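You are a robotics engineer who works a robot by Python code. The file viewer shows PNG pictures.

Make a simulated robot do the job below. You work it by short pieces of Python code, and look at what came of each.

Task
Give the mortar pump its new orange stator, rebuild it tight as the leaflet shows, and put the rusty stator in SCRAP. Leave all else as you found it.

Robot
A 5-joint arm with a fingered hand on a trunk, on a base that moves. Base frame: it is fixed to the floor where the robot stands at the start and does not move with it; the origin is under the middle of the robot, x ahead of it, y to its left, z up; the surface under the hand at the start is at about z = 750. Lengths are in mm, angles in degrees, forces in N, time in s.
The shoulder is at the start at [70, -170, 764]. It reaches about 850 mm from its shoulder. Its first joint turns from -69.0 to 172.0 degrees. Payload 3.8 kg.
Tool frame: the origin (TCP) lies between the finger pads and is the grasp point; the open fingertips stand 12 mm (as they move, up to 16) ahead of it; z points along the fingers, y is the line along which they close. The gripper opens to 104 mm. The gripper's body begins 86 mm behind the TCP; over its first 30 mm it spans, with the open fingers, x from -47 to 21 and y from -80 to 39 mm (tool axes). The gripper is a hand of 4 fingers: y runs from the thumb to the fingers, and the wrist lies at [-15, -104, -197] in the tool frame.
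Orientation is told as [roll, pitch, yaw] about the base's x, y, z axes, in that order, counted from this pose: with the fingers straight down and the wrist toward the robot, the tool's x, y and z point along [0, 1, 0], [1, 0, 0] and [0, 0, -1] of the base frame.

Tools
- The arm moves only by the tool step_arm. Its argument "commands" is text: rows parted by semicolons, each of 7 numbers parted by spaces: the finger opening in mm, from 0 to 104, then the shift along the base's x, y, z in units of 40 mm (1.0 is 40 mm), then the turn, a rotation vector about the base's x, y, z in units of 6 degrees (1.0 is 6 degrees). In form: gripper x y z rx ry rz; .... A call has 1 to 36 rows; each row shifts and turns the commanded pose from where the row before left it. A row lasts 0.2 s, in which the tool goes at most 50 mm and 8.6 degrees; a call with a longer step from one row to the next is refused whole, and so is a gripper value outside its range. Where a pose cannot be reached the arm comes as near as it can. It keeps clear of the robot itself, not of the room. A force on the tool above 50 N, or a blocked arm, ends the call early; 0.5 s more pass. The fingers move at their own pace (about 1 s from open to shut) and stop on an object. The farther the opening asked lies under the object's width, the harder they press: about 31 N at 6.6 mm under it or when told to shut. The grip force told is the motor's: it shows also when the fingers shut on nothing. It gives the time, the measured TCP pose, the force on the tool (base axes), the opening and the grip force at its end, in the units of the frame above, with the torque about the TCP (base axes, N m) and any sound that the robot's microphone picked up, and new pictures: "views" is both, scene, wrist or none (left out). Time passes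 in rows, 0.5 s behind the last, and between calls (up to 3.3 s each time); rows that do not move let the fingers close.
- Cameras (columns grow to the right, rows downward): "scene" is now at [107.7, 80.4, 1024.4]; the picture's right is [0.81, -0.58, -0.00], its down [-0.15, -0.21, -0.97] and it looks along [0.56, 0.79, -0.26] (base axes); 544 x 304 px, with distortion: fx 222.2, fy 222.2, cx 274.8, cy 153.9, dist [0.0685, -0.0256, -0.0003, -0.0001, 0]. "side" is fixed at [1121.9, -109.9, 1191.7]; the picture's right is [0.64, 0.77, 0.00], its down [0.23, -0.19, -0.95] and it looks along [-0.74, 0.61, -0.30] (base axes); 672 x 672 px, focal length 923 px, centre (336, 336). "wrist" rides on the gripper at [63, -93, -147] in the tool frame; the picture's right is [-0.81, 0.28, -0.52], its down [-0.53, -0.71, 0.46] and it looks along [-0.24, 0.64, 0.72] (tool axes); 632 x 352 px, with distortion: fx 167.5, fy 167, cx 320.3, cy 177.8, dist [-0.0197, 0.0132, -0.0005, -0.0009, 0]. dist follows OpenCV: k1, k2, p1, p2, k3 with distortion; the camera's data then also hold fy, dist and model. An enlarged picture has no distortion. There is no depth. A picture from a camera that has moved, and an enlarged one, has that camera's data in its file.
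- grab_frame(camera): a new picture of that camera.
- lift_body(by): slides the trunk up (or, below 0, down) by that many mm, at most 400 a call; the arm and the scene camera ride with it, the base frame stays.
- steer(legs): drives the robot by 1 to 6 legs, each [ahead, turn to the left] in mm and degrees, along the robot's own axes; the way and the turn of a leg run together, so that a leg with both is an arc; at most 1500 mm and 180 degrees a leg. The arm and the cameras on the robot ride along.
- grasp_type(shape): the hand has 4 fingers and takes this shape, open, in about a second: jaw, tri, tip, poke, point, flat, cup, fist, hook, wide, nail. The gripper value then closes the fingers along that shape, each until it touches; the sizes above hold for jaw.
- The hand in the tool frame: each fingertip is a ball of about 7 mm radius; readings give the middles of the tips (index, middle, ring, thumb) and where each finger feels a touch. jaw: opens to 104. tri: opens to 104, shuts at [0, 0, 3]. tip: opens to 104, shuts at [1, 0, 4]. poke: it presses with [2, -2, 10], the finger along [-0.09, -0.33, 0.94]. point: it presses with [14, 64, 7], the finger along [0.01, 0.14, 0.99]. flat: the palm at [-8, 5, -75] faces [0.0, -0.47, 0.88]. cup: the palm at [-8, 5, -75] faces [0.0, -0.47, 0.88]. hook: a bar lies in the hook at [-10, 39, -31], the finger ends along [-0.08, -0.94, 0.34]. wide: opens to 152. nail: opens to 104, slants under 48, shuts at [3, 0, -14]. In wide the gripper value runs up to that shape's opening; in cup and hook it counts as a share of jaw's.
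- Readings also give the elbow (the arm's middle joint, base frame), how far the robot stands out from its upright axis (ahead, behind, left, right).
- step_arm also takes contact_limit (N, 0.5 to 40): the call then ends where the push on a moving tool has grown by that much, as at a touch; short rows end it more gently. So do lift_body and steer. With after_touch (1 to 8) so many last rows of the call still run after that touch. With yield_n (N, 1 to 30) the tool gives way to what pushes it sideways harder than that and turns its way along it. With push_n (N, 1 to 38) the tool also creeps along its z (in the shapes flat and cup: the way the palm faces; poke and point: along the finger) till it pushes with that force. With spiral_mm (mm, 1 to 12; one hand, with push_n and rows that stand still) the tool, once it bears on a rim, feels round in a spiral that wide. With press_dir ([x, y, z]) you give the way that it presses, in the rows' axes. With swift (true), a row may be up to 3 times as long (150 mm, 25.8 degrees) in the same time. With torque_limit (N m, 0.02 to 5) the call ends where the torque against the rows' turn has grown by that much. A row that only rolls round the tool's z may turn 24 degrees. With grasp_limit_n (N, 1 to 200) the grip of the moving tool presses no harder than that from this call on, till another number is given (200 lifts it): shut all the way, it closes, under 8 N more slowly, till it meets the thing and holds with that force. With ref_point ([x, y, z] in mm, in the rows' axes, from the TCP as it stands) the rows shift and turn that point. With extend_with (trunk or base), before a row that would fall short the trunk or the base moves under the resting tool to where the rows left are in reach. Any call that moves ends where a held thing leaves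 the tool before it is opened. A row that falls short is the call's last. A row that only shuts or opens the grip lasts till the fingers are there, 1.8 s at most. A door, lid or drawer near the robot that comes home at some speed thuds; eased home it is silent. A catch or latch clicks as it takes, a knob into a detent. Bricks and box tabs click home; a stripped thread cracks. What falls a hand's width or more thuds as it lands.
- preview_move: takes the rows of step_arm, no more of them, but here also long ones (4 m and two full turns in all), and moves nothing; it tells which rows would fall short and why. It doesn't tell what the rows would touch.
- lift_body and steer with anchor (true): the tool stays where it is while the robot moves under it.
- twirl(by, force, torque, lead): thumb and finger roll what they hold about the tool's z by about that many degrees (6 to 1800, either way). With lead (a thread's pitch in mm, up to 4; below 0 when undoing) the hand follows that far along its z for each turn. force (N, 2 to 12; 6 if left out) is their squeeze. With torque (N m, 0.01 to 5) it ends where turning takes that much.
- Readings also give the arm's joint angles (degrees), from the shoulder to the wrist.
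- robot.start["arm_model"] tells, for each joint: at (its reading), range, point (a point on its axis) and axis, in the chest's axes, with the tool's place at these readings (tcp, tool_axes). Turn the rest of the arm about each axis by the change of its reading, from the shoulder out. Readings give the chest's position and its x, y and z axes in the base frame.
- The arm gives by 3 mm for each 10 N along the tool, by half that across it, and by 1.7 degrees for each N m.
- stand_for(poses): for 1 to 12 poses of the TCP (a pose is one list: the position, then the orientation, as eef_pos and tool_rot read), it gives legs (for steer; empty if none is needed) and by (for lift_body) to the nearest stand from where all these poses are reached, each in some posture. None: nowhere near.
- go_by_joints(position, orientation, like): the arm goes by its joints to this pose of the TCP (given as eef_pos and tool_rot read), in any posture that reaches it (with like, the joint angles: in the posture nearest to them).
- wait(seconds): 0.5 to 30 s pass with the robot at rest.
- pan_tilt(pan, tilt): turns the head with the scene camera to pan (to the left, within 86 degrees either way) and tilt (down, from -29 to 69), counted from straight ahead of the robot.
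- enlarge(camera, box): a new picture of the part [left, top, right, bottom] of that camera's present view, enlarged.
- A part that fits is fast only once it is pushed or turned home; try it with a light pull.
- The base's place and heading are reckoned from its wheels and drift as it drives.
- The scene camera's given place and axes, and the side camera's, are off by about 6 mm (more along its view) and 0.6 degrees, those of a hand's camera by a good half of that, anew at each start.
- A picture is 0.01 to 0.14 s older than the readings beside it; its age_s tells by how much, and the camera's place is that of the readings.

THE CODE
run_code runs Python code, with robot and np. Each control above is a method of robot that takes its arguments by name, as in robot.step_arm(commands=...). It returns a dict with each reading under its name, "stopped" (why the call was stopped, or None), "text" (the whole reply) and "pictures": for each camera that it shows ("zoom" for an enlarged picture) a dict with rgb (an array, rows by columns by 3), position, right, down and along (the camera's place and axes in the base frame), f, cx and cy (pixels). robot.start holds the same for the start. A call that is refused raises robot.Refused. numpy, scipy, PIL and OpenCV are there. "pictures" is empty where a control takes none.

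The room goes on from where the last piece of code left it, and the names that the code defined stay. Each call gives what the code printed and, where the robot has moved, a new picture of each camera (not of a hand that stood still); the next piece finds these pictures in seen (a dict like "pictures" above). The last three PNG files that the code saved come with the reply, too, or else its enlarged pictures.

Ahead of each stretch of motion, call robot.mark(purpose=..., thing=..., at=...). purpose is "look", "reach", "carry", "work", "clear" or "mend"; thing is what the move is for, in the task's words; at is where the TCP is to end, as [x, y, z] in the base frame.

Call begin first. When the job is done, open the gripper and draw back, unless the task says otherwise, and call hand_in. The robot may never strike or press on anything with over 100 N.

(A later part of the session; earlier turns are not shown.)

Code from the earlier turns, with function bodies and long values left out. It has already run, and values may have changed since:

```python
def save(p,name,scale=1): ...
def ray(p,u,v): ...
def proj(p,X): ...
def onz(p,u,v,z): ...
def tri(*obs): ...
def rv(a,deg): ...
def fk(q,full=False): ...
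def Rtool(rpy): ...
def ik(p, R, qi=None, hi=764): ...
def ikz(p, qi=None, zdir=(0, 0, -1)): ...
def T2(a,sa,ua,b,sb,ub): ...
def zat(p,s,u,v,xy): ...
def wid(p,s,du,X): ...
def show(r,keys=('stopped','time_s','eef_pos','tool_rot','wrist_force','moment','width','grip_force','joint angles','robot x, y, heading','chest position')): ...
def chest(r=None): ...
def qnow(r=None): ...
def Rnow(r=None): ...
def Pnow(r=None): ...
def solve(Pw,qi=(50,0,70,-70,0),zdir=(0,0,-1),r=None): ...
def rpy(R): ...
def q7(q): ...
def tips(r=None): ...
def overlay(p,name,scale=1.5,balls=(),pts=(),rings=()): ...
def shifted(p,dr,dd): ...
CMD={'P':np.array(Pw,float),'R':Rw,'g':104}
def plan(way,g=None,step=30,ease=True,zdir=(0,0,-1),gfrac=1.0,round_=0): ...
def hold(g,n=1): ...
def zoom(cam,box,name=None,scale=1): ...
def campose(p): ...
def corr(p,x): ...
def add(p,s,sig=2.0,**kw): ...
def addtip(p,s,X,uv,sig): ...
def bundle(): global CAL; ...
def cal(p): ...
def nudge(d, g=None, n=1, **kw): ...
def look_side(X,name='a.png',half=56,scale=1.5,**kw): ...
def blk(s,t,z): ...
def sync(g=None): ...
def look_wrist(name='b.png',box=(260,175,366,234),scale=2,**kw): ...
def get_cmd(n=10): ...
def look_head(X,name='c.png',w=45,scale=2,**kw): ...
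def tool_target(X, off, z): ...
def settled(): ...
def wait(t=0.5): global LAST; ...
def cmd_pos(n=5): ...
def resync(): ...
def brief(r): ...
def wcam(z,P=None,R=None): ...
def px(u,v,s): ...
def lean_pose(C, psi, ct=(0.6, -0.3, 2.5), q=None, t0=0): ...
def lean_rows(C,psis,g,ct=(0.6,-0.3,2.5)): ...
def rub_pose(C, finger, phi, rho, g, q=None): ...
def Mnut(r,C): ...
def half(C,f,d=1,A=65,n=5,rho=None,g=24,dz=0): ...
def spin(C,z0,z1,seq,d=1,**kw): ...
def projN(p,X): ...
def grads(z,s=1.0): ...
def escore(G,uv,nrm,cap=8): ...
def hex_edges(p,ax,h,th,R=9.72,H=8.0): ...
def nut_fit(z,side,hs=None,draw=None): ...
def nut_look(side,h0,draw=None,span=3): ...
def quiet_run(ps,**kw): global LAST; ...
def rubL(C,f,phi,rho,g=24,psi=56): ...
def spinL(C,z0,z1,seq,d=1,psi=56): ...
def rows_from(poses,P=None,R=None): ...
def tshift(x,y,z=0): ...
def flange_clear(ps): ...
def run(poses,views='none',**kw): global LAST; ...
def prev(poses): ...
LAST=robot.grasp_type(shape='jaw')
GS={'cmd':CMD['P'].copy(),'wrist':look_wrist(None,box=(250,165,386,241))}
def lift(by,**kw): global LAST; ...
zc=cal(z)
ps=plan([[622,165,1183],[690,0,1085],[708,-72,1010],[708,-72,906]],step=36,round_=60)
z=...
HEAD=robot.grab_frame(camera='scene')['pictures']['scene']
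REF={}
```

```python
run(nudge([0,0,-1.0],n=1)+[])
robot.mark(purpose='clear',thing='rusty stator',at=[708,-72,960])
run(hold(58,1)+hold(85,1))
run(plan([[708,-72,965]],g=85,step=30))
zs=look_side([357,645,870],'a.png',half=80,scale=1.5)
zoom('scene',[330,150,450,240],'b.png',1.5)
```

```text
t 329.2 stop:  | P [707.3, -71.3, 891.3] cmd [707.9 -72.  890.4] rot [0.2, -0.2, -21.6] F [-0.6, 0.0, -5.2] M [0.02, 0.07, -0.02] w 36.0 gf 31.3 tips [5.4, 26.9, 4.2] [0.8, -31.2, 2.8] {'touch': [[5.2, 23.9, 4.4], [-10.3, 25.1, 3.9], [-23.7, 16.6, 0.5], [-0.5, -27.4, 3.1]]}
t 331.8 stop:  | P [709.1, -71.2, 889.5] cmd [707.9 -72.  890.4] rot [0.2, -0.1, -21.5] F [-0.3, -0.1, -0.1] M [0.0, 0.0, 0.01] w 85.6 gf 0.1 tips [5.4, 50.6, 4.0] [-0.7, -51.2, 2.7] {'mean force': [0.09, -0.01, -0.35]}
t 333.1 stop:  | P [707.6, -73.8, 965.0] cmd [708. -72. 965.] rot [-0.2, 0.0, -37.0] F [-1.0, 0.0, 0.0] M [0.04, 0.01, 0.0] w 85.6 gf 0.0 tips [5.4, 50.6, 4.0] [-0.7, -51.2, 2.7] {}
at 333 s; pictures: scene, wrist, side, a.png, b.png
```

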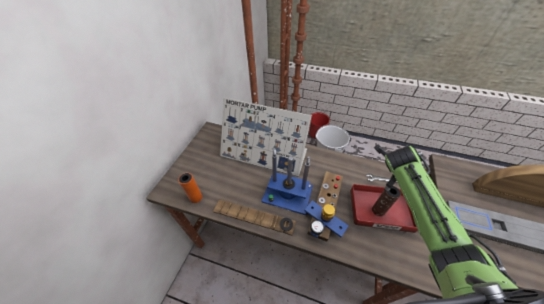

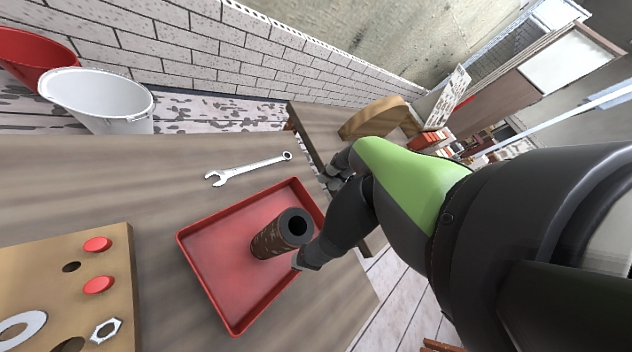

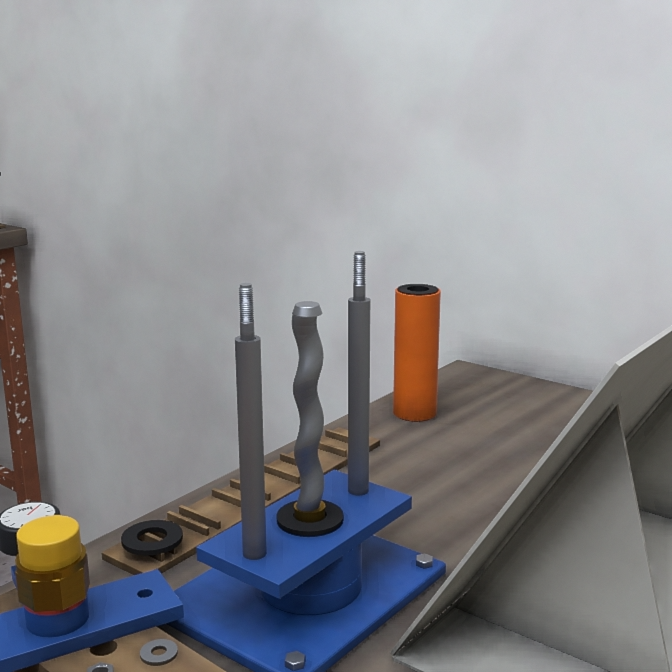

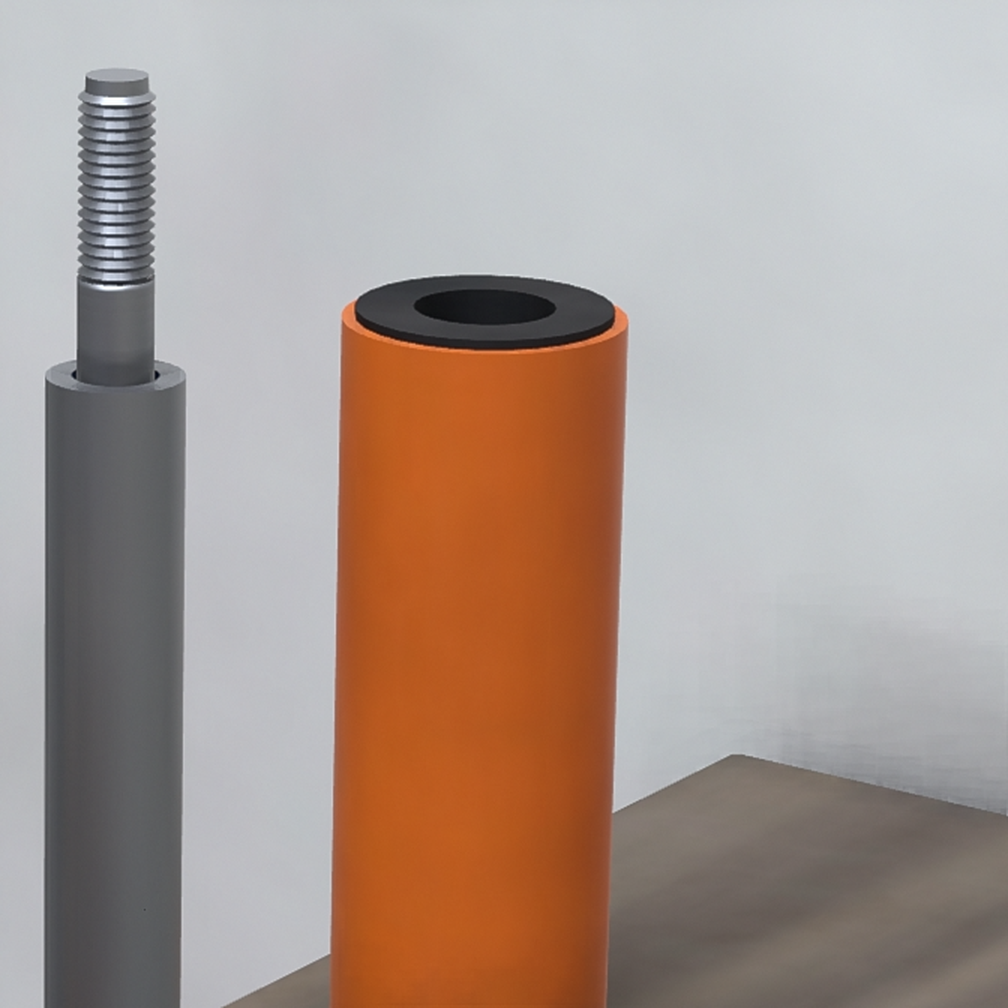

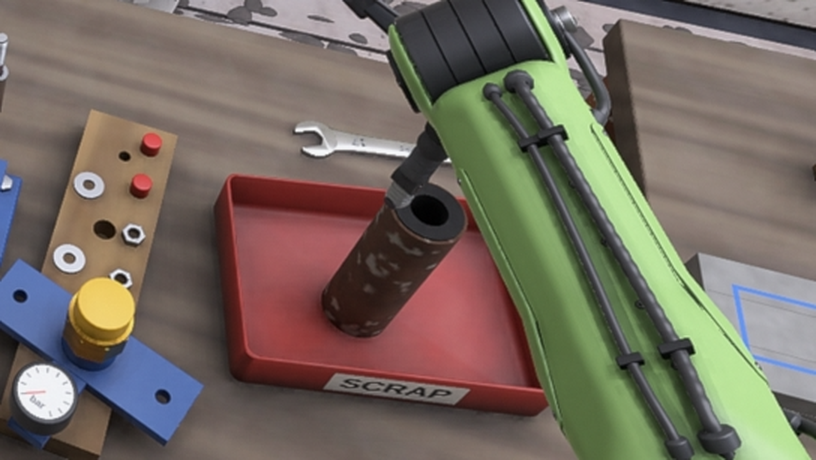

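```python
X,e=tri((cal(zs),*px(485,307,1.5)),(cal(REF['new']),*px(355,134,1.5))); print(X,e)
NEW=X.copy()
def fake(head,zc):
    r=dict(LAST); a=np.radians(head); r['chest position']=[1.6,0.6,zc]; r['chest axes']=[[np.cos(a),np.sin(a),0],[-np.sin(a),np.cos(a),0],[0,0,1]]; return r
for head in (62,66,71,76):
    for zc in (1250,1280,1298,1320):
        q,Rr,e=solve([X[0],X[1],888],(20,0,50,-50,0),r=fake(head,zc)); q2,_,e2=solve([X[0],X[1],945],(20,0,50,-50,0),r=fake(head,zc))
        print(head,zc,q,round(e,1),'|',q2,round(e2,1))
for zc in (1298,1320,1340,1360,1400):
    print(zc,[ (zz,solve([585,300,zz],(38,3,96,-97,3),r=fake(43.1,zc))[0][3].round(0)) for zz in (1150,1165,1180,1200)], solve([585,300,962],(38,3,96,-97,3),r=fake(43.1,zc))[0])
# leaflet corners
zl=cal(REF['leaf']); save(REF['leaf'],'a.png',2)
```

```text
[352.4 642.9 908. ] [0.4, 0.4]
62 1250 [ 53.9 -11.6  42.9 -60.9 -11.3] 0.0 | [ 55.8 -12.   50.6 -70.5 -11.2] 0.0
62 1280 [ 54.2 -11.3  36.4 -54.6 -11. ] 0.0 | [ 54.5 -11.8  47.1 -65.8 -11.4] 0.0
62 1298 [ 55.1 -11.1  31.  -50.  -10.6] 0.0 | [ 54.1 -11.7  44.4 -62.6 -11.4] 0.0
62 1320 [ 58.3 -10.9  19.7 -41.9  -9.5] 0.0 | [ 53.9 -11.5  40.4 -58.3 -11.2] 0.0
66 1250 [ 50.5  -7.7  50.6 -64.6  -8.2] 0.0 | [ 52.9  -8.   57.2 -73.7  -8. ] 0.0
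66 1280 [ 50.   -7.5  45.4 -58.9  -8.1] 0.0 | [ 51.4  -7.9  54.2 -69.1  -8.2] 0.0
66 1298 [ 50.2  -7.4  41.4 -55.1  -7.9] 0.0 | [ 50.7  -7.8  51.9 -66.2  -8.2] 0.0
66 1320 [ 51.1  -7.3  35.2 -49.8  -7.6] 0.0 | [ 50.2  -7.7  48.5 -62.2  -8.1] 0.0
71 1250 [ 46.8  -2.7  58.4 -68.3  -3.1] 0.0 | [ 49.7  -2.8  64.4 -77.2  -3. ] 0.0
71 1280 [ 45.9  -2.6  54.  -63.   -3. ] 0.0 | [ 48.   -2.7  61.6 -72.7  -3. ] 0.0
71 1298 [ 45.7  -2.6  50.7 -59.5  -3. ] 0.0 | [ 47.1  -2.7  59.6 -69.8  -3.1] 0.0
71 1320 [ 45.9  -2.5  45.9 -54.9  -2.9] 0.0 | [ 46.3  -2.7  56.6 -66.   -3. ] 0.0
76 1250 [ 43.4   2.6  64.9 -71.4   3.2] 0.0 | [ 46.7   2.7  70.4 -80.2   3.1] 0.0
76 1280 [ 42.3   2.6  60.9 -66.3   3.2] 0.0 | [ 44.8   2.7  67.9 -75.7   3.2] 0.0
76 1298 [ 41.9   2.5  58.  -63.    3.1] 0.0 | [ 43.8   2.7  66.  -72.9   3.2] 0.0
76 1320 [ 41.7   2.5  53.9 -58.7   3.1] 0.0 | [ 42.9   2.6  63.3 -69.2   3.2] 0.0
1298 [(1150, np.float64(-113.0)), (1165, np.float64(-115.0)), (1180, np.float64(-115.0)), (1200, np.float64(-115.0))] [ 31.8   2.7  92.2 -87.1   3.9]
1320 [(1150, np.float64(-111.0)), (1165, np.float64(-112.0)), (1180, np.float64(-114.0)), (1200, np.float64(-115.0))] [ 30.1   2.7  90.2 -83.4   3.9]
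1340 [(1150, np.float64(-108.0)), (1165, np.float64(-110.0)), (1180, np.float64(-112.0)), (1200, np.float64(-114.0))] [ 28.8   2.6  88.2 -80.    3.9]
1360 [(1150, np.float64(-106.0)), (1165, np.float64(-108.0)), (1180, np.float64(-109.0)), (1200, np.float64(-112.0))] [ 27.6   2.6  85.9 -76.6   3.8]
1400 [(1150, np.float64(-100.0)), (1165, np.float64(-102.0)), (1180, np.float64(-104.0)), (1200, np.float64(-107.0))] [ 25.9   2.5  80.4 -69.4   3.7]
at 333 s; pictures: a.png
```

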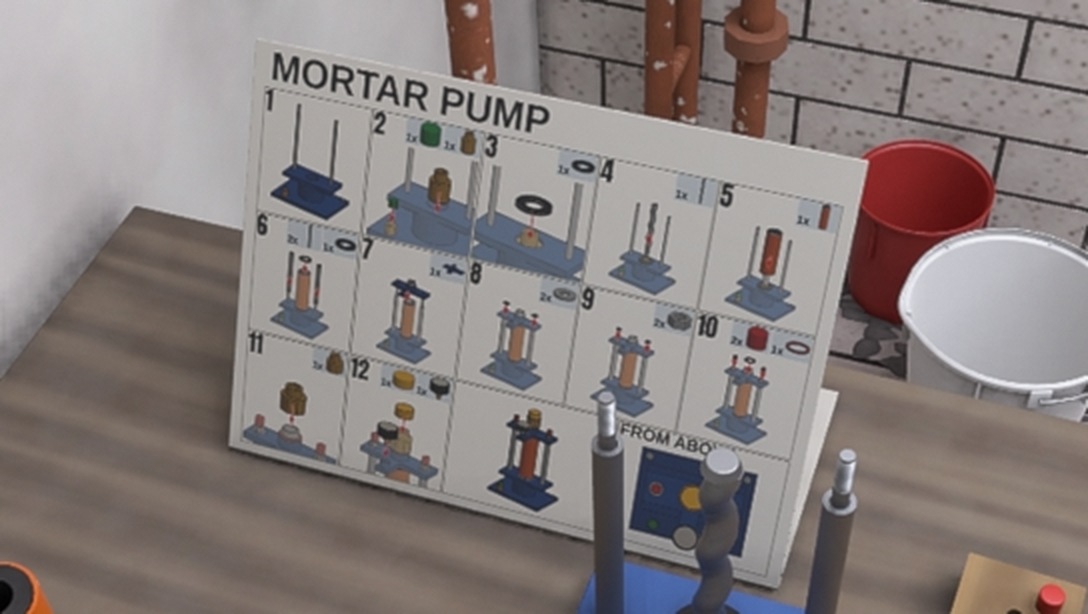

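```python
def rotb(X,deg,c=(1.0,-3.2)):
    a=np.radians(deg); X=np.array(X,float); d=X[:2]-c; return np.r_[c[0]+np.cos(a)*d[0]-np.sin(a)*d[1], c[1]+np.sin(a)*d[0]+np.cos(a)*d[1], X[2]]
T=rotb([NEW[0],NEW[1],1080],-27,c=(1.6,0.6)); print(T)
ps=plan([[690,40,1050],[640,190,1085],T],g=90,step=42,round_=60)
for p in ps: print(p[0],end=' ')
print()
if prev(ps):
    robot.mark(purpose='reach',thing='new orange stator',at=[float(NEW[0]),float(NEW[1]),884])
    run(ps)
    r=robot.steer(legs=[[0,27]]); LAST=r; resync(); brief(r); print(r['robot x, y, heading'],r['chest position'])
```

```text
[ 605.7  413.7 1080. ]
[706.5 -62.6 972.1] [704.6 -51.1 980.8] [702.2 -35.9 992.4] [ 698.9  -15.6 1007.8] [ 694.3   10.8 1026.7] [ 686.5   44.8 1045.5] [ 674.6   85.9 1060.3] [ 659.5  131.4 1071.3] [ 645.4  179.  1080. ] [ 634.8  226.7 1083.6] [ 627.5  271.5 1083.2] [ 621.5  310.7 1082.3] [ 616.5  343.1 1081.6] [ 612.7  368.5 1081. ] [ 609.7  387.6 1080.6] [ 607.5  401.9 1080.3] [ 605.7  413.7 1080. ] 
every row is in reach
t 337.6 stop:  | P [606.2, 413.8, 1081.8] cmd [ 605.7  413.7 1080. ] rot [-0.2, 0.0, 49.2] F [-0.6, 0.7, -0.6] M [-0.01, -0.01, -0.01] w 89.6 gf 0.1 tips [5.8, 52.1, 4.8] [0.2, -53.3, 3.3] {}
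t 339.5 stop:  | P [349.6, 644.3, 1081.3] cmd [ 349.5  644.1 1080.6] rot [-0.1, -0.1, 76.3] F [-0.7, 0.0, -0.5] M [0.0, 0.01, -0.02] w 89.6 gf 0.0 tips [5.8, 52.1, 4.8] [0.2, -53.3, 3.3] {}
[-0.7, 0.8, 70.6] [0.3, -0.2, 1450.7]
at 340 s; pictures: scene, wrist, side
```

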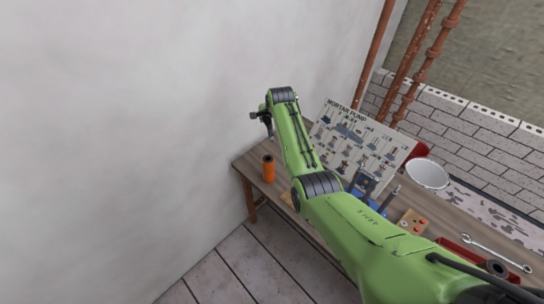

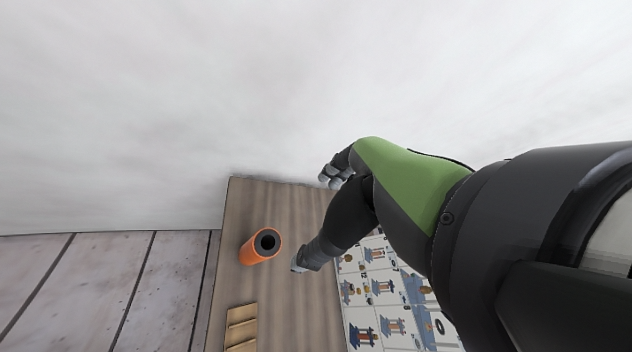

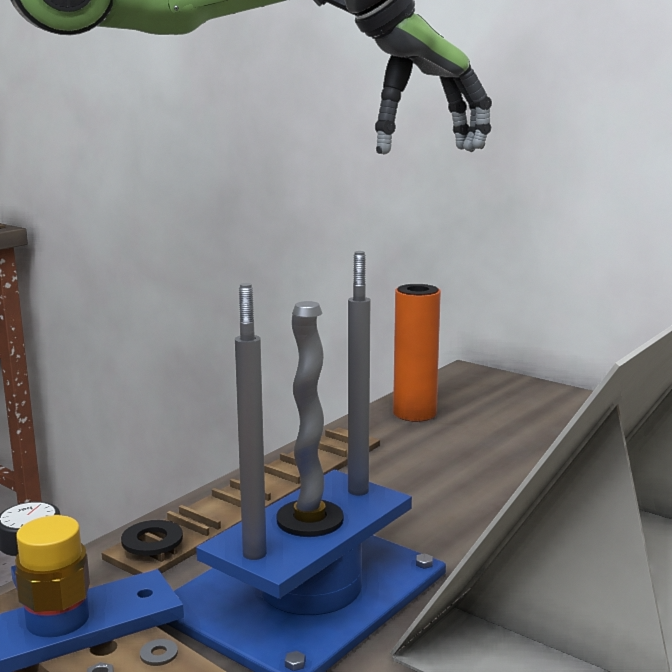

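```python
print(LAST['elbow'])
lift(-110)
print(LAST['elbow'])
zw=look_wrist('a.png',[215,170,345,290],1.5) if True else None
zs=look_side([352,643,930],'b.png',half=80,scale=1.2,balls=[(t,7) for t in tips()])
```

```text
[255.4, 269.6, 1240.7]
t 341.4 stop:  | P [347.6, 644.3, 971.2] cmd [349.5 644.1 970.6] rot [-0.1, -0.1, 76.2] F [0.8, -0.4, -0.7] M [-0.01, -0.01, -0.02] w 89.6 gf 0.1 tips [5.8, 52.1, 4.8] [0.2, -53.3, 3.3] {}
chest [0.2, -0.1, 1338.8]
[254.2, 269.3, 1131.3]
at 341 s; pictures: scene, wrist, side, a.png, b.png
```

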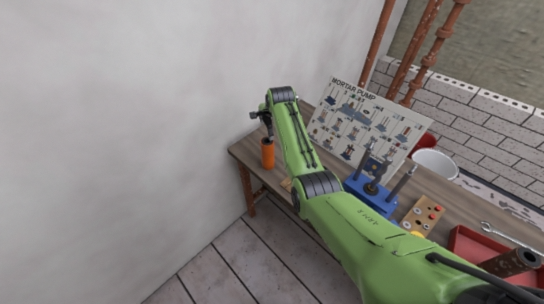

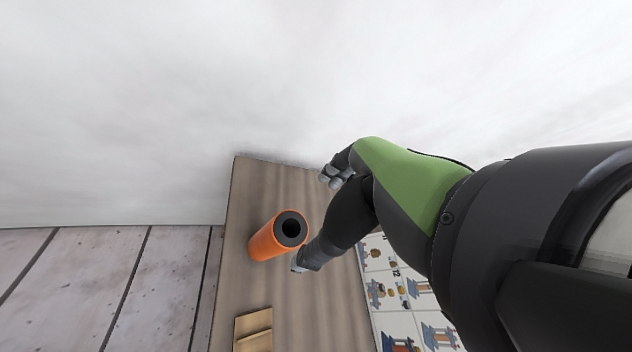

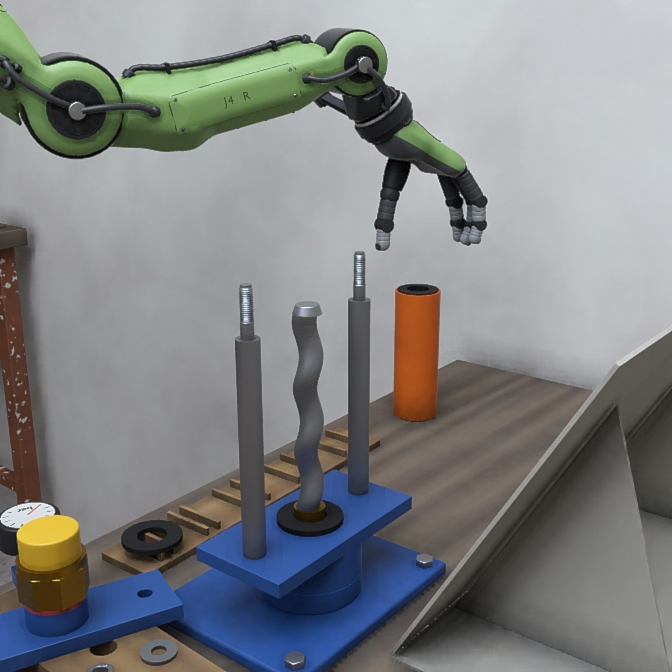

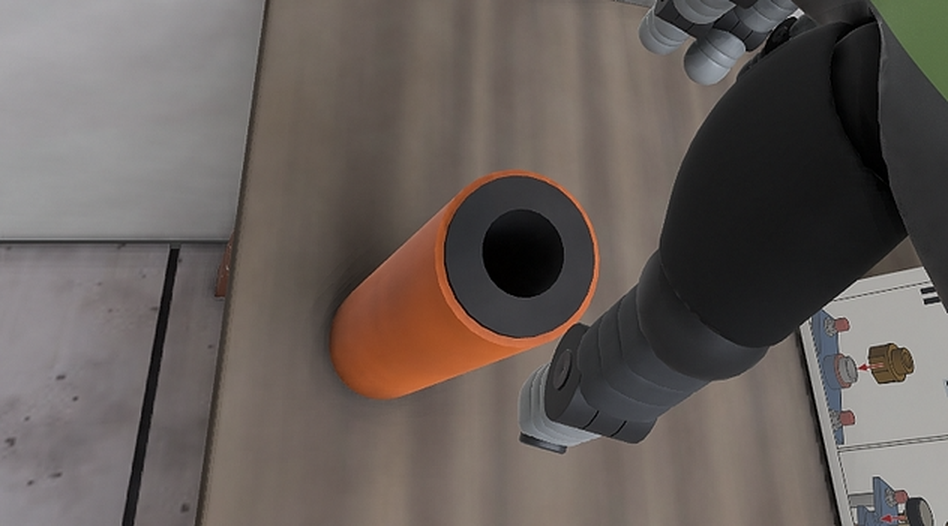

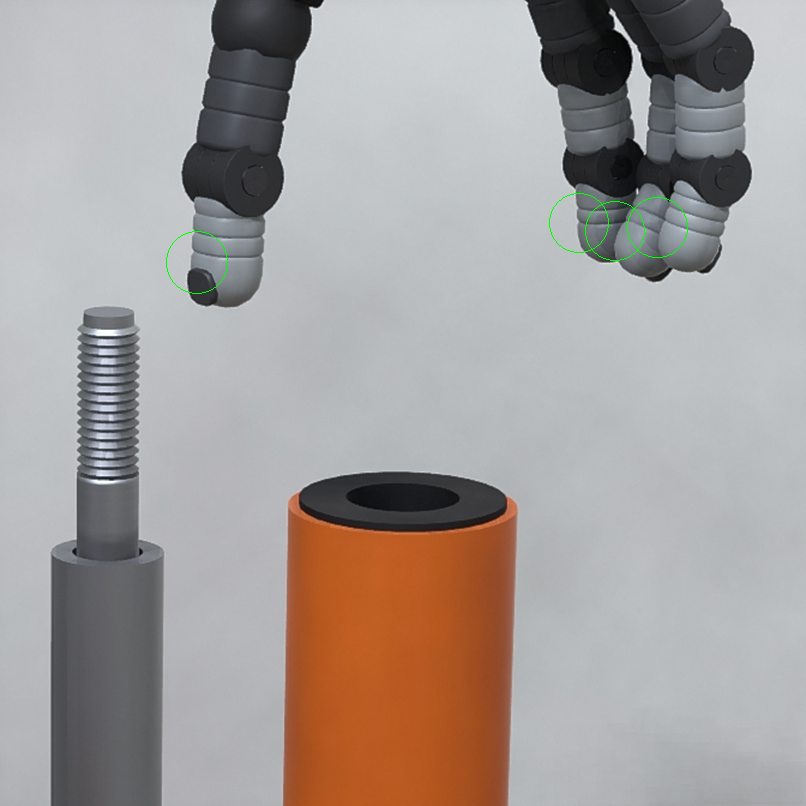

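```python
wc=wcam(zw)
def edge_fit(wc,pts,zt,s):
    P=np.array([onz(wc,*px(u,v,s),zt) for u,v in pts])[:,:2]
    A=np.c_[2*P,np.ones(len(P))]; x=np.linalg.lstsq(A,(P**2).sum(1),rcond=None)[0]; return x[:2],np.sqrt(x[2]+x[0]**2+x[1]**2)
for zt in (56,58,60,62,64):
    print(zt,onz(wc,*px(523,253,1.5),zt),edge_fit(wc,[(520,176),(594,256),(520,337),(444,256)],zt,1.5),edge_fit(wc,[(523,209),(564,253),(523,297),(483,253)],zt,1.5))
Xt=onz(wc,*px(523,253,1.5),60.5); XW=CMD['P']+CMD['R']@Xt; print(XW)
overlay(wcam(zw,CMD['P'],CMD['R']),'a.png',1.5,rings=[(XW,23.5),(XW,12.8),([XW[0],XW[1],750],26),([XW[0],XW[1],908.5],26)])
# how the old stator sat in the hand
print(GS.keys())
```

```text
56 [ 3.5 -5.9 56. ] (array([ 3.6, -5.8]), np.float64(23.732879003591894)) (array([ 3.2, -5.4]), np.float64(12.964034601361378))
58 [ 2.9 -5.1 58. ] (array([ 3., -5.]), np.float64(23.9623281710709)) (array([ 2.6, -4.6]), np.float64(13.089370720337977))
60 [ 2.4 -4.3 60. ] (array([ 2.4, -4.2]), np.float64(24.191777338549905)) (array([ 2. , -3.8]), np.float64(13.214706839314578))
62 [ 1.8 -3.5 62. ] (array([ 1.9, -3.4]), np.float64(24.421226506028926)) (array([ 1.5, -3. ]), np.float64(13.340042958291185))
64 [ 1.3 -2.7 64. ] (array([ 1.3, -2.6]), np.float64(24.65067567350794)) (array([ 0.9, -2.2]), np.float64(13.465379077267778))
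[346.5 640.7 910.1]
dict_keys(['cmd', 'wrist', 'up'])
at 341 s; pictures: a.png
```

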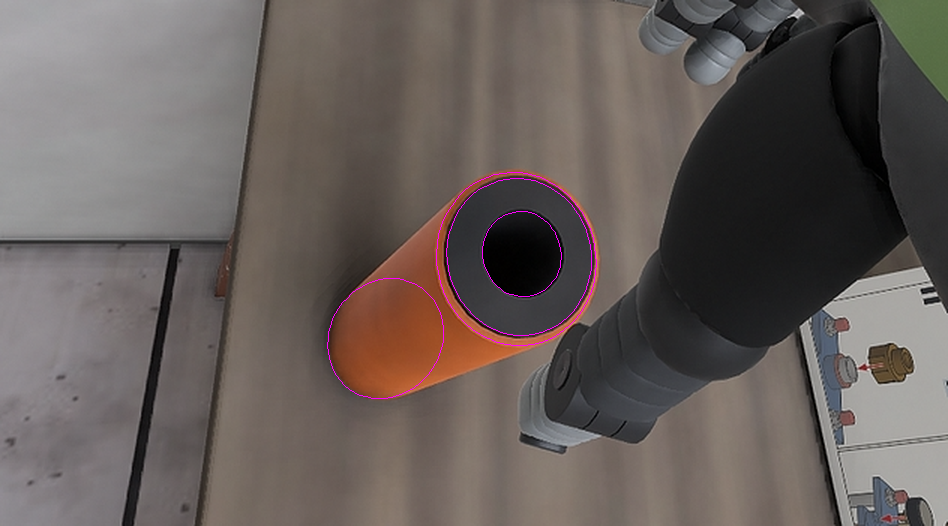

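```python
T=tool_target(XW,(-3,-1),886); print(T)
ps=plan([[T[0],T[1],935],T],g=76,step=26,round_=20)
if prev(ps):
    run(ps)
    zw=look_wrist('a.png',[255,150,385,270],1.5)
    wc=wcam(zw); overlay(wc,'a.png',1.5,rings=[((-3,-1,-24),23.5),((-3,-1,-24),12.8),((-3,-1,136),26)])
    o=GS['wrist']; overlay(wcam(o),'b.png',1.5,rings=[((-3,-1,-24),23.5),((-3,-1,-24),12.8),((-3,-1,136),26)])
```

```text
[343.8 642.4 886. ]
every row is in reach
t 342.9 stop:  | P [345.8, 649.2, 919.0] cmd [343.8 642.4 886. ] rot [0.0, 0.7, 76.2] F [2.3, 7.0, 43.2] M [-2.13, 0.62, -0.02] w 73.4 gf 0.1 tips [5.8, 45.0, 3.8] [-1.9, -47.2, 1.8] {'touch': [None, None, None, [3.2, -51.5, 10.2]]}
at 343 s; pictures: scene, wrist, side, a.png, b.png
```

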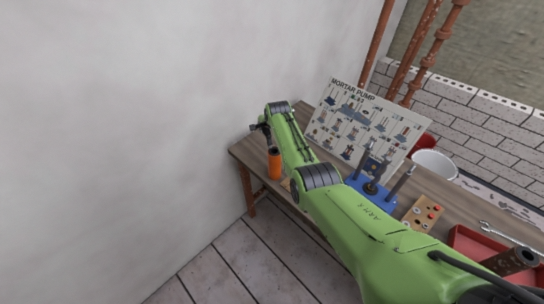

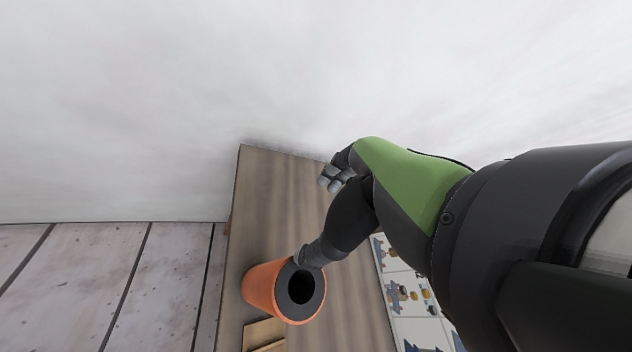

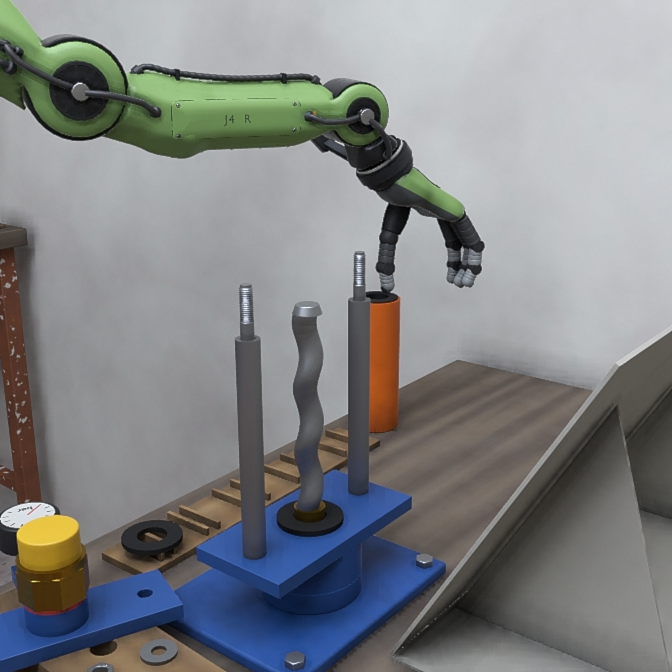

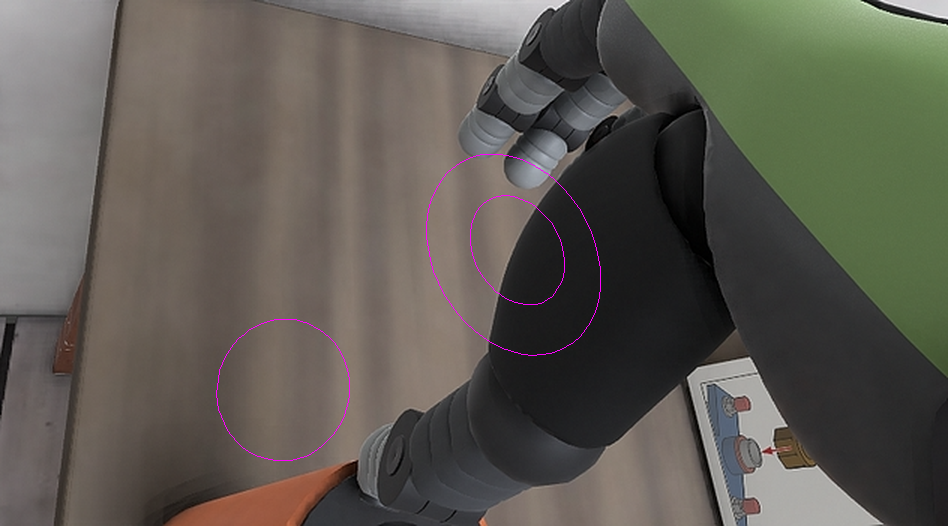

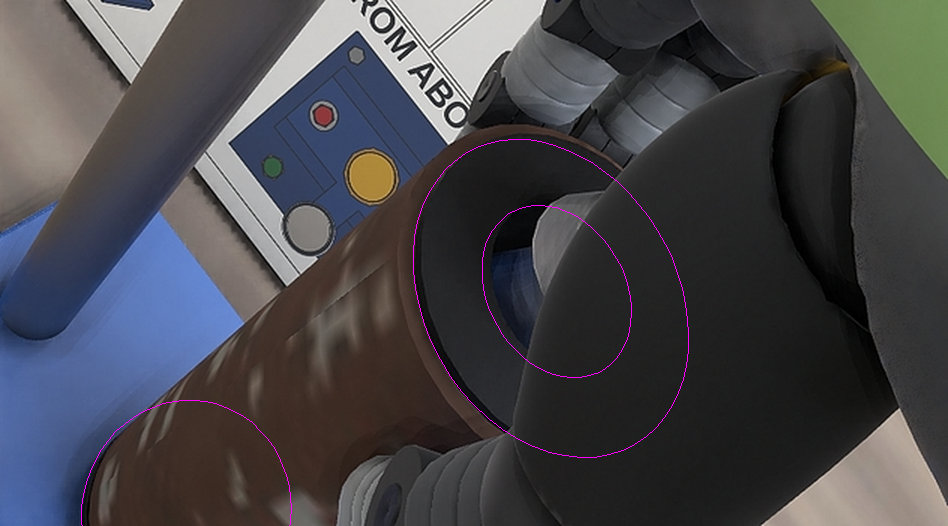

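```python
print(LAST['text'])
print(cmd_pos())
```

```text
time_s: 342.9
eef_pos: [345.8, 649.2, 919.0]
tool_rot: [0.0, 0.7, 76.2]
wrist_force: [2.3, 7.0, 43.2]
moment: [-2.13, 0.62, -0.02]
width: 73.4
grip_force: 0.1
shape: jaw
fingertips: [[5.8, 45.0, 3.8], [-11.1, 44.8, 4.6], [-27.6, 45.9, 0.5], [-1.9, -47.2, 1.8]]
touch: [-, -, -, [3.2, -51.5, 10.2]]
joint angles: [50.5, -3.7, 0.0, 38.5, 0.0, -53.2, -3.8]
elbow: [260.4, 279.6, 1148.6]
joints allow a turn about the tool's z of: [0.0, 0.0]
trunk travel left (down, up): [-793.0, 147.0]
robot x, y, heading: [-0.7, 0.9, 70.6]
stands out: [802.0, 272.0, 309.0, 309.0]
chest position: [-3.1, -5.8, 1340.9]
chest axes: [[0.3376, 0.9413, 0.005], [-0.9413, 0.3377, -0.0011], [-0.0027, -0.0044, 1.0]]
head pan, tilt: [-12.0, 50.0]
(array([343.9, 642.4, 885.9]), np.float64(0.0))
at 343 s; pictures: scene, wrist, side
```

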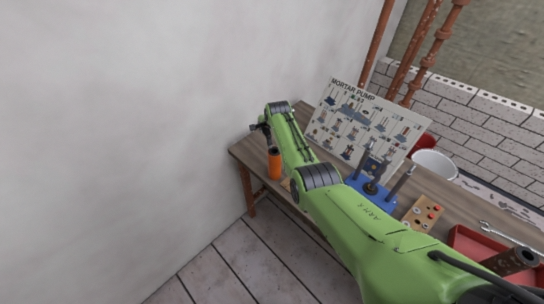

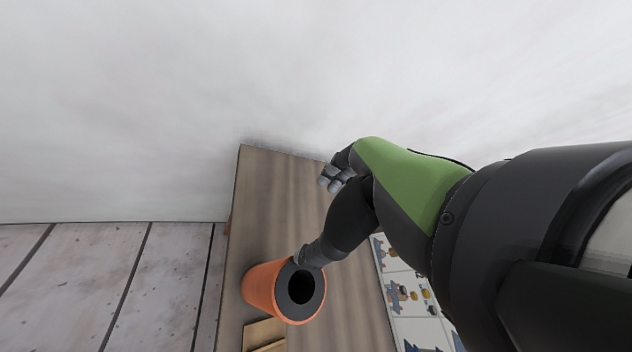

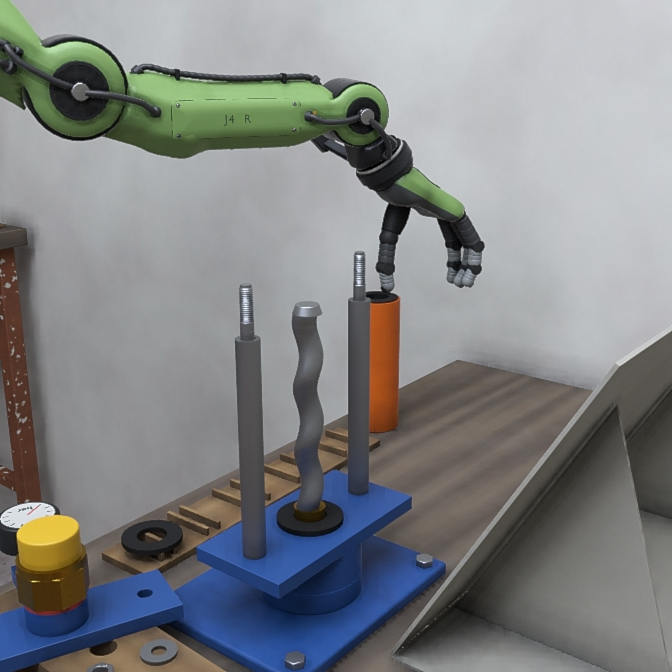

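```python
robot.mark(purpose='mend',thing='new orange stator',at=[345.8,649,942])
run(plan([[345.8,649.0,919],[345.8,649.0,942]],g=90,step=14,ease=False))
zw=look_wrist('a.png',[215,200,365,340],1.5)
zs=look_side([340,590,880],'b.png',half=80,scale=1.2)
```

```text
t 344.4 stop:  | P [345.8, 648.8, 942.2] cmd [345.8 649.  942. ] rot [0.1, -0.1, 76.5] F [0.4, -0.4, 0.1] M [0.01, -0.04, -0.01] w 91.5 gf 0.1 tips [5.7, 51.9, 3.5] [0.3, -52.1, 3.2] {}
at 345 s; pictures: scene, wrist, side, a.png, b.png
```

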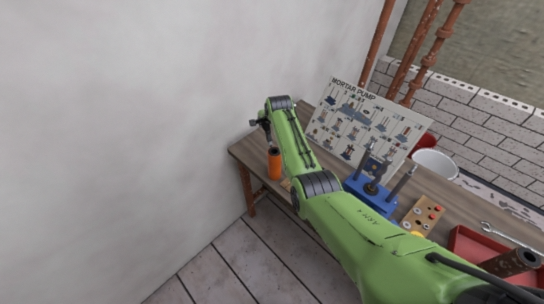

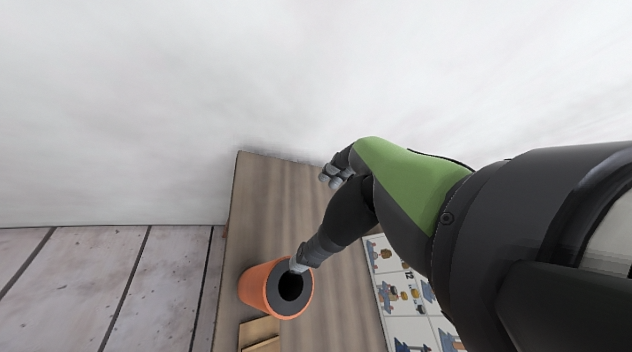

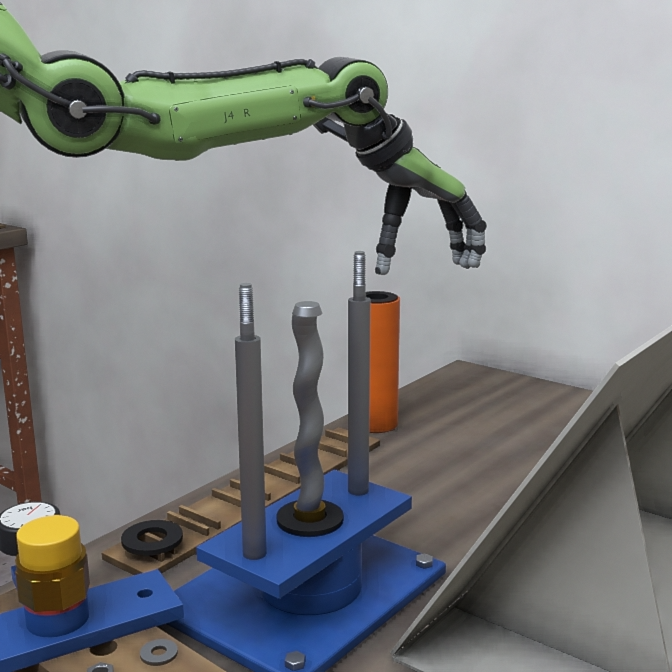

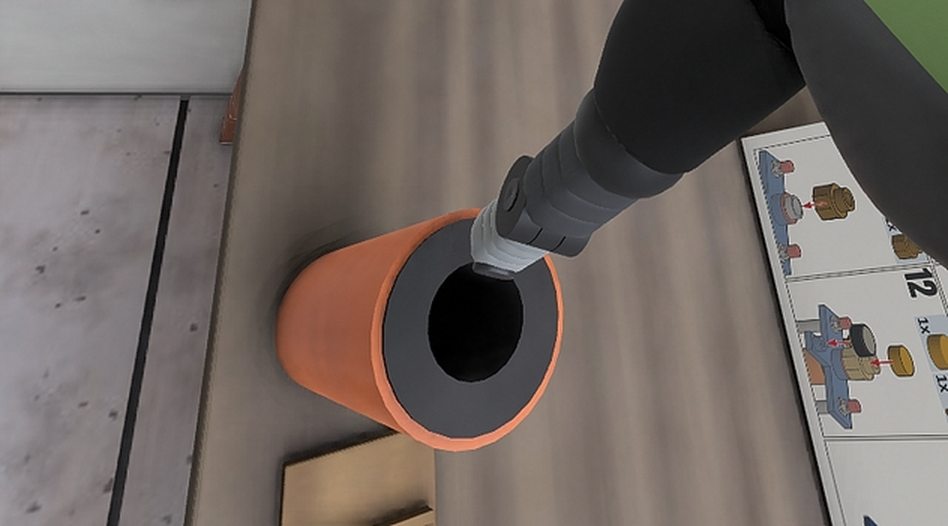

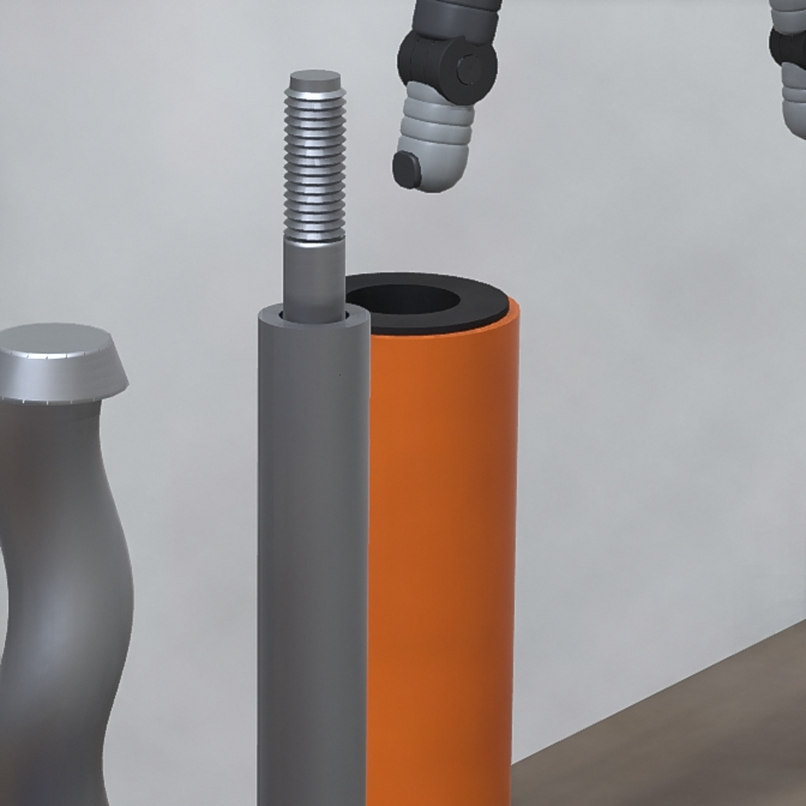

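```python
wc=wcam(zw)
for zt in (30,32,34):
    print(zt,edge_fit(wc,[(384,345),(400,400),(455,438),(520,410),(557,310),(400,273),(440,229)],zt,1.5),edge_fit(wc,[(429,330),(470,382),(523,312),(447,280),(505,365)],zt,1.5))
c,_=edge_fit(wc,[(384,345),(400,400),(455,438),(520,410),(557,310),(400,273),(440,229)],32,1.5)
XW=CMD['P']+CMD['R']@np.r_[c,32]; print(XW)
overlay(wcam(zw,CMD['P'],CMD['R']),'a.png',1.5,rings=[(XW,24),(XW,13),([XW[0],XW[1],750],26),([XW[0],XW[1],908.5],26)])
```

```text
30 (array([-11.1, -67.1]), np.float64(23.997546170797413)) (array([-11.5, -67.2]), np.float64(13.066184118355608))
32 (array([-11.9, -66.8]), np.float64(24.2629055164423)) (array([-12.3, -67. ]), np.float64(13.210666976854949))
34 (array([-12.7, -66.6]), np.float64(24.528264862087205)) (array([-13.1, -66.7]), np.float64(13.355149835353899))
[341.5 581.3 910. ]
at 345 s; pictures: a.png
```

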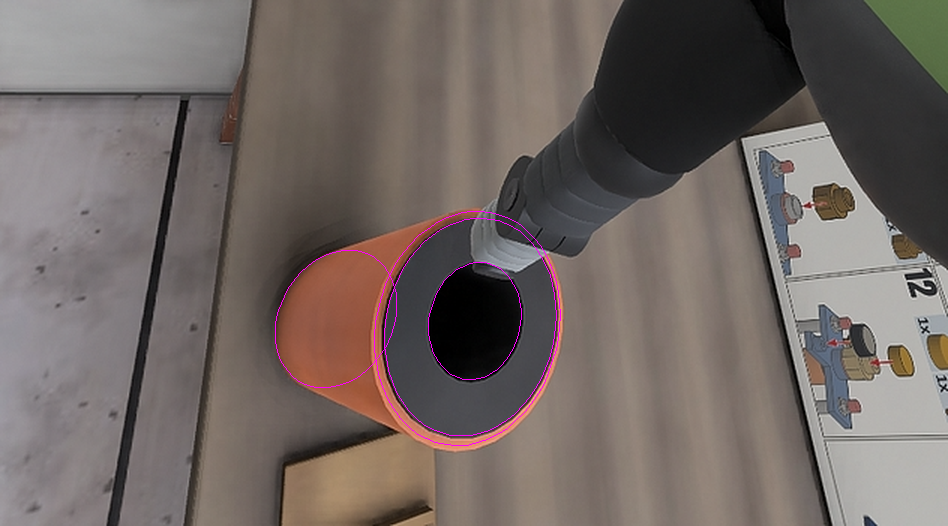

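```python
T=tool_target(XW,(-3,-1),886); print(T)
robot.mark(purpose='reach',thing='new orange stator',at=[float(v) for v in T])
ps=plan([[T[0],T[1],941],[T[0],T[1],930]],g=80,step=26,round_=10)
if prev(ps):
    run(ps)
    zw=look_wrist('a.png',[245,160,375,280],1.5)
    overlay(wcam(zw,CMD['P'],CMD['R']),'a.png',1.5,rings=[(XW,24),(XW,13),([XW[0],XW[1],750],26),([XW[0],XW[1],908.5],26)])
```

```text
[338.9 583.  886. ]
every row is in reach
t 345.8 stop:  | P [340.3, 582.6, 929.0] cmd [338.9 583.  930. ] rot [0.1, 0.1, 75.1] F [0.0, 0.1, 1.2] M [-0.02, 0.04, -0.01] w 81.2 gf 0.3 tips [6.0, 46.9, 4.4] [-0.3, -46.7, 2.7] {}
at 346 s; pictures: scene, wrist, side, a.png
```

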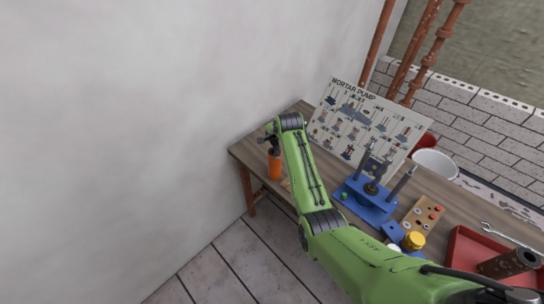

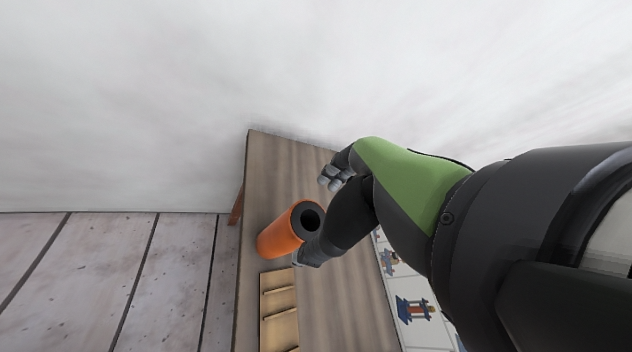

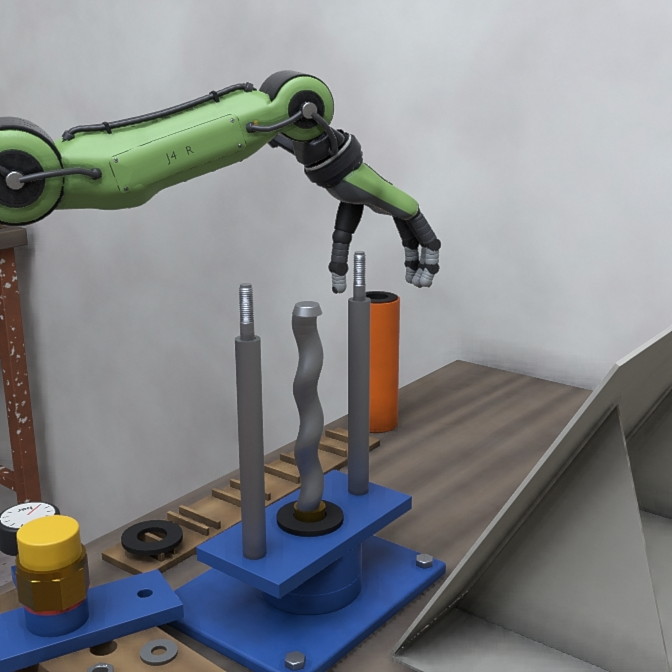

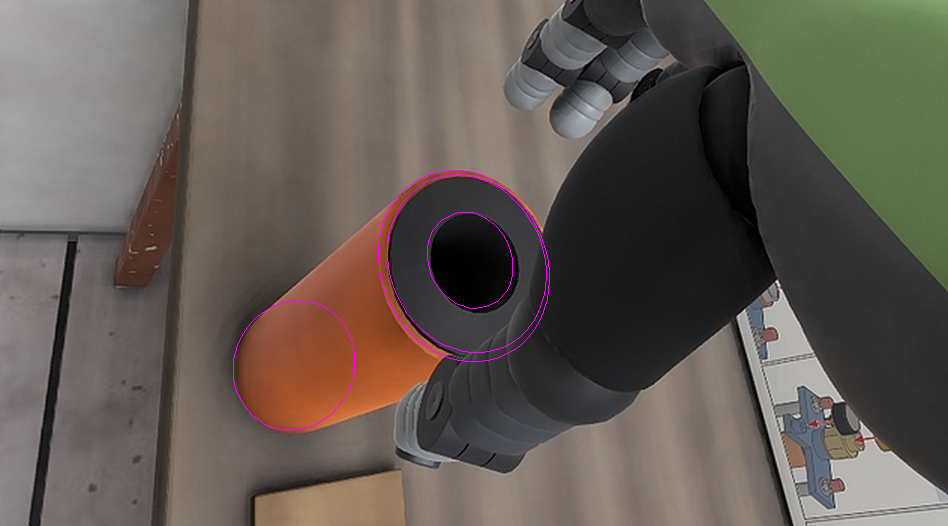

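```python
T=T+CMD['R']@np.array([-0.8,-0.5,0]); T[2]=886
r=run(plan([T],g=72,step=12,ease=False),contact_limit=8)
if not r['stopped']:
    run(hold(0,1),grasp_limit_n=31)
    zw=look_wrist('a.png',[245,160,375,280],1.5)
    overlay(wcam(zw),'a.png',1.5,rings=[((-3,-1,-24),24),((-3,-1,-24),13),((-3,-1,136),26)])
    print(LAST['fingertips'],LAST['touch'])
```

```text
t 347.9 stop:  | P [340.7, 581.8, 885.4] cmd [339.5 582.3 886. ] rot [-0.1, 0.4, 75.1] F [-0.7, 0.4, -0.5] M [-0.04, -0.01, 0.02] w 70.3 gf 0.0 tips [6.3, 43.1, 4.2] [-0.4, -43.3, 3.4] {}
t 349.6 stop:  | P [339.3, 580.7, 884.5] cmd [339.5 582.3 886. ] rot [-0.1, 0.4, 75.1] F [0.2, -1.0, 0.3] M [-0.01, 0.05, 0.05] w 41.6 gf 31.7 tips [6.3, 29.8, 3.5] [0.1, -31.4, 2.7] {'mean force': [-0.2, -0.29, 0.04], 'touch': [[6.0, 26.1, 3.7], [-9.9, 25.4, 4.0], None, [0.1, -26.5, 2.8]]}
[[6.3, 29.8, 3.5], [-12.7, 30.3, 3.6], [-27.5, 24.9, 0.1], [0.1, -31.4, 2.7]] [[6.0, 26.1, 3.7], [-9.9, 25.4, 4.0], None, [0.1, -26.5, 2.8]]
at 350 s; pictures: scene, wrist, side, a.png
```

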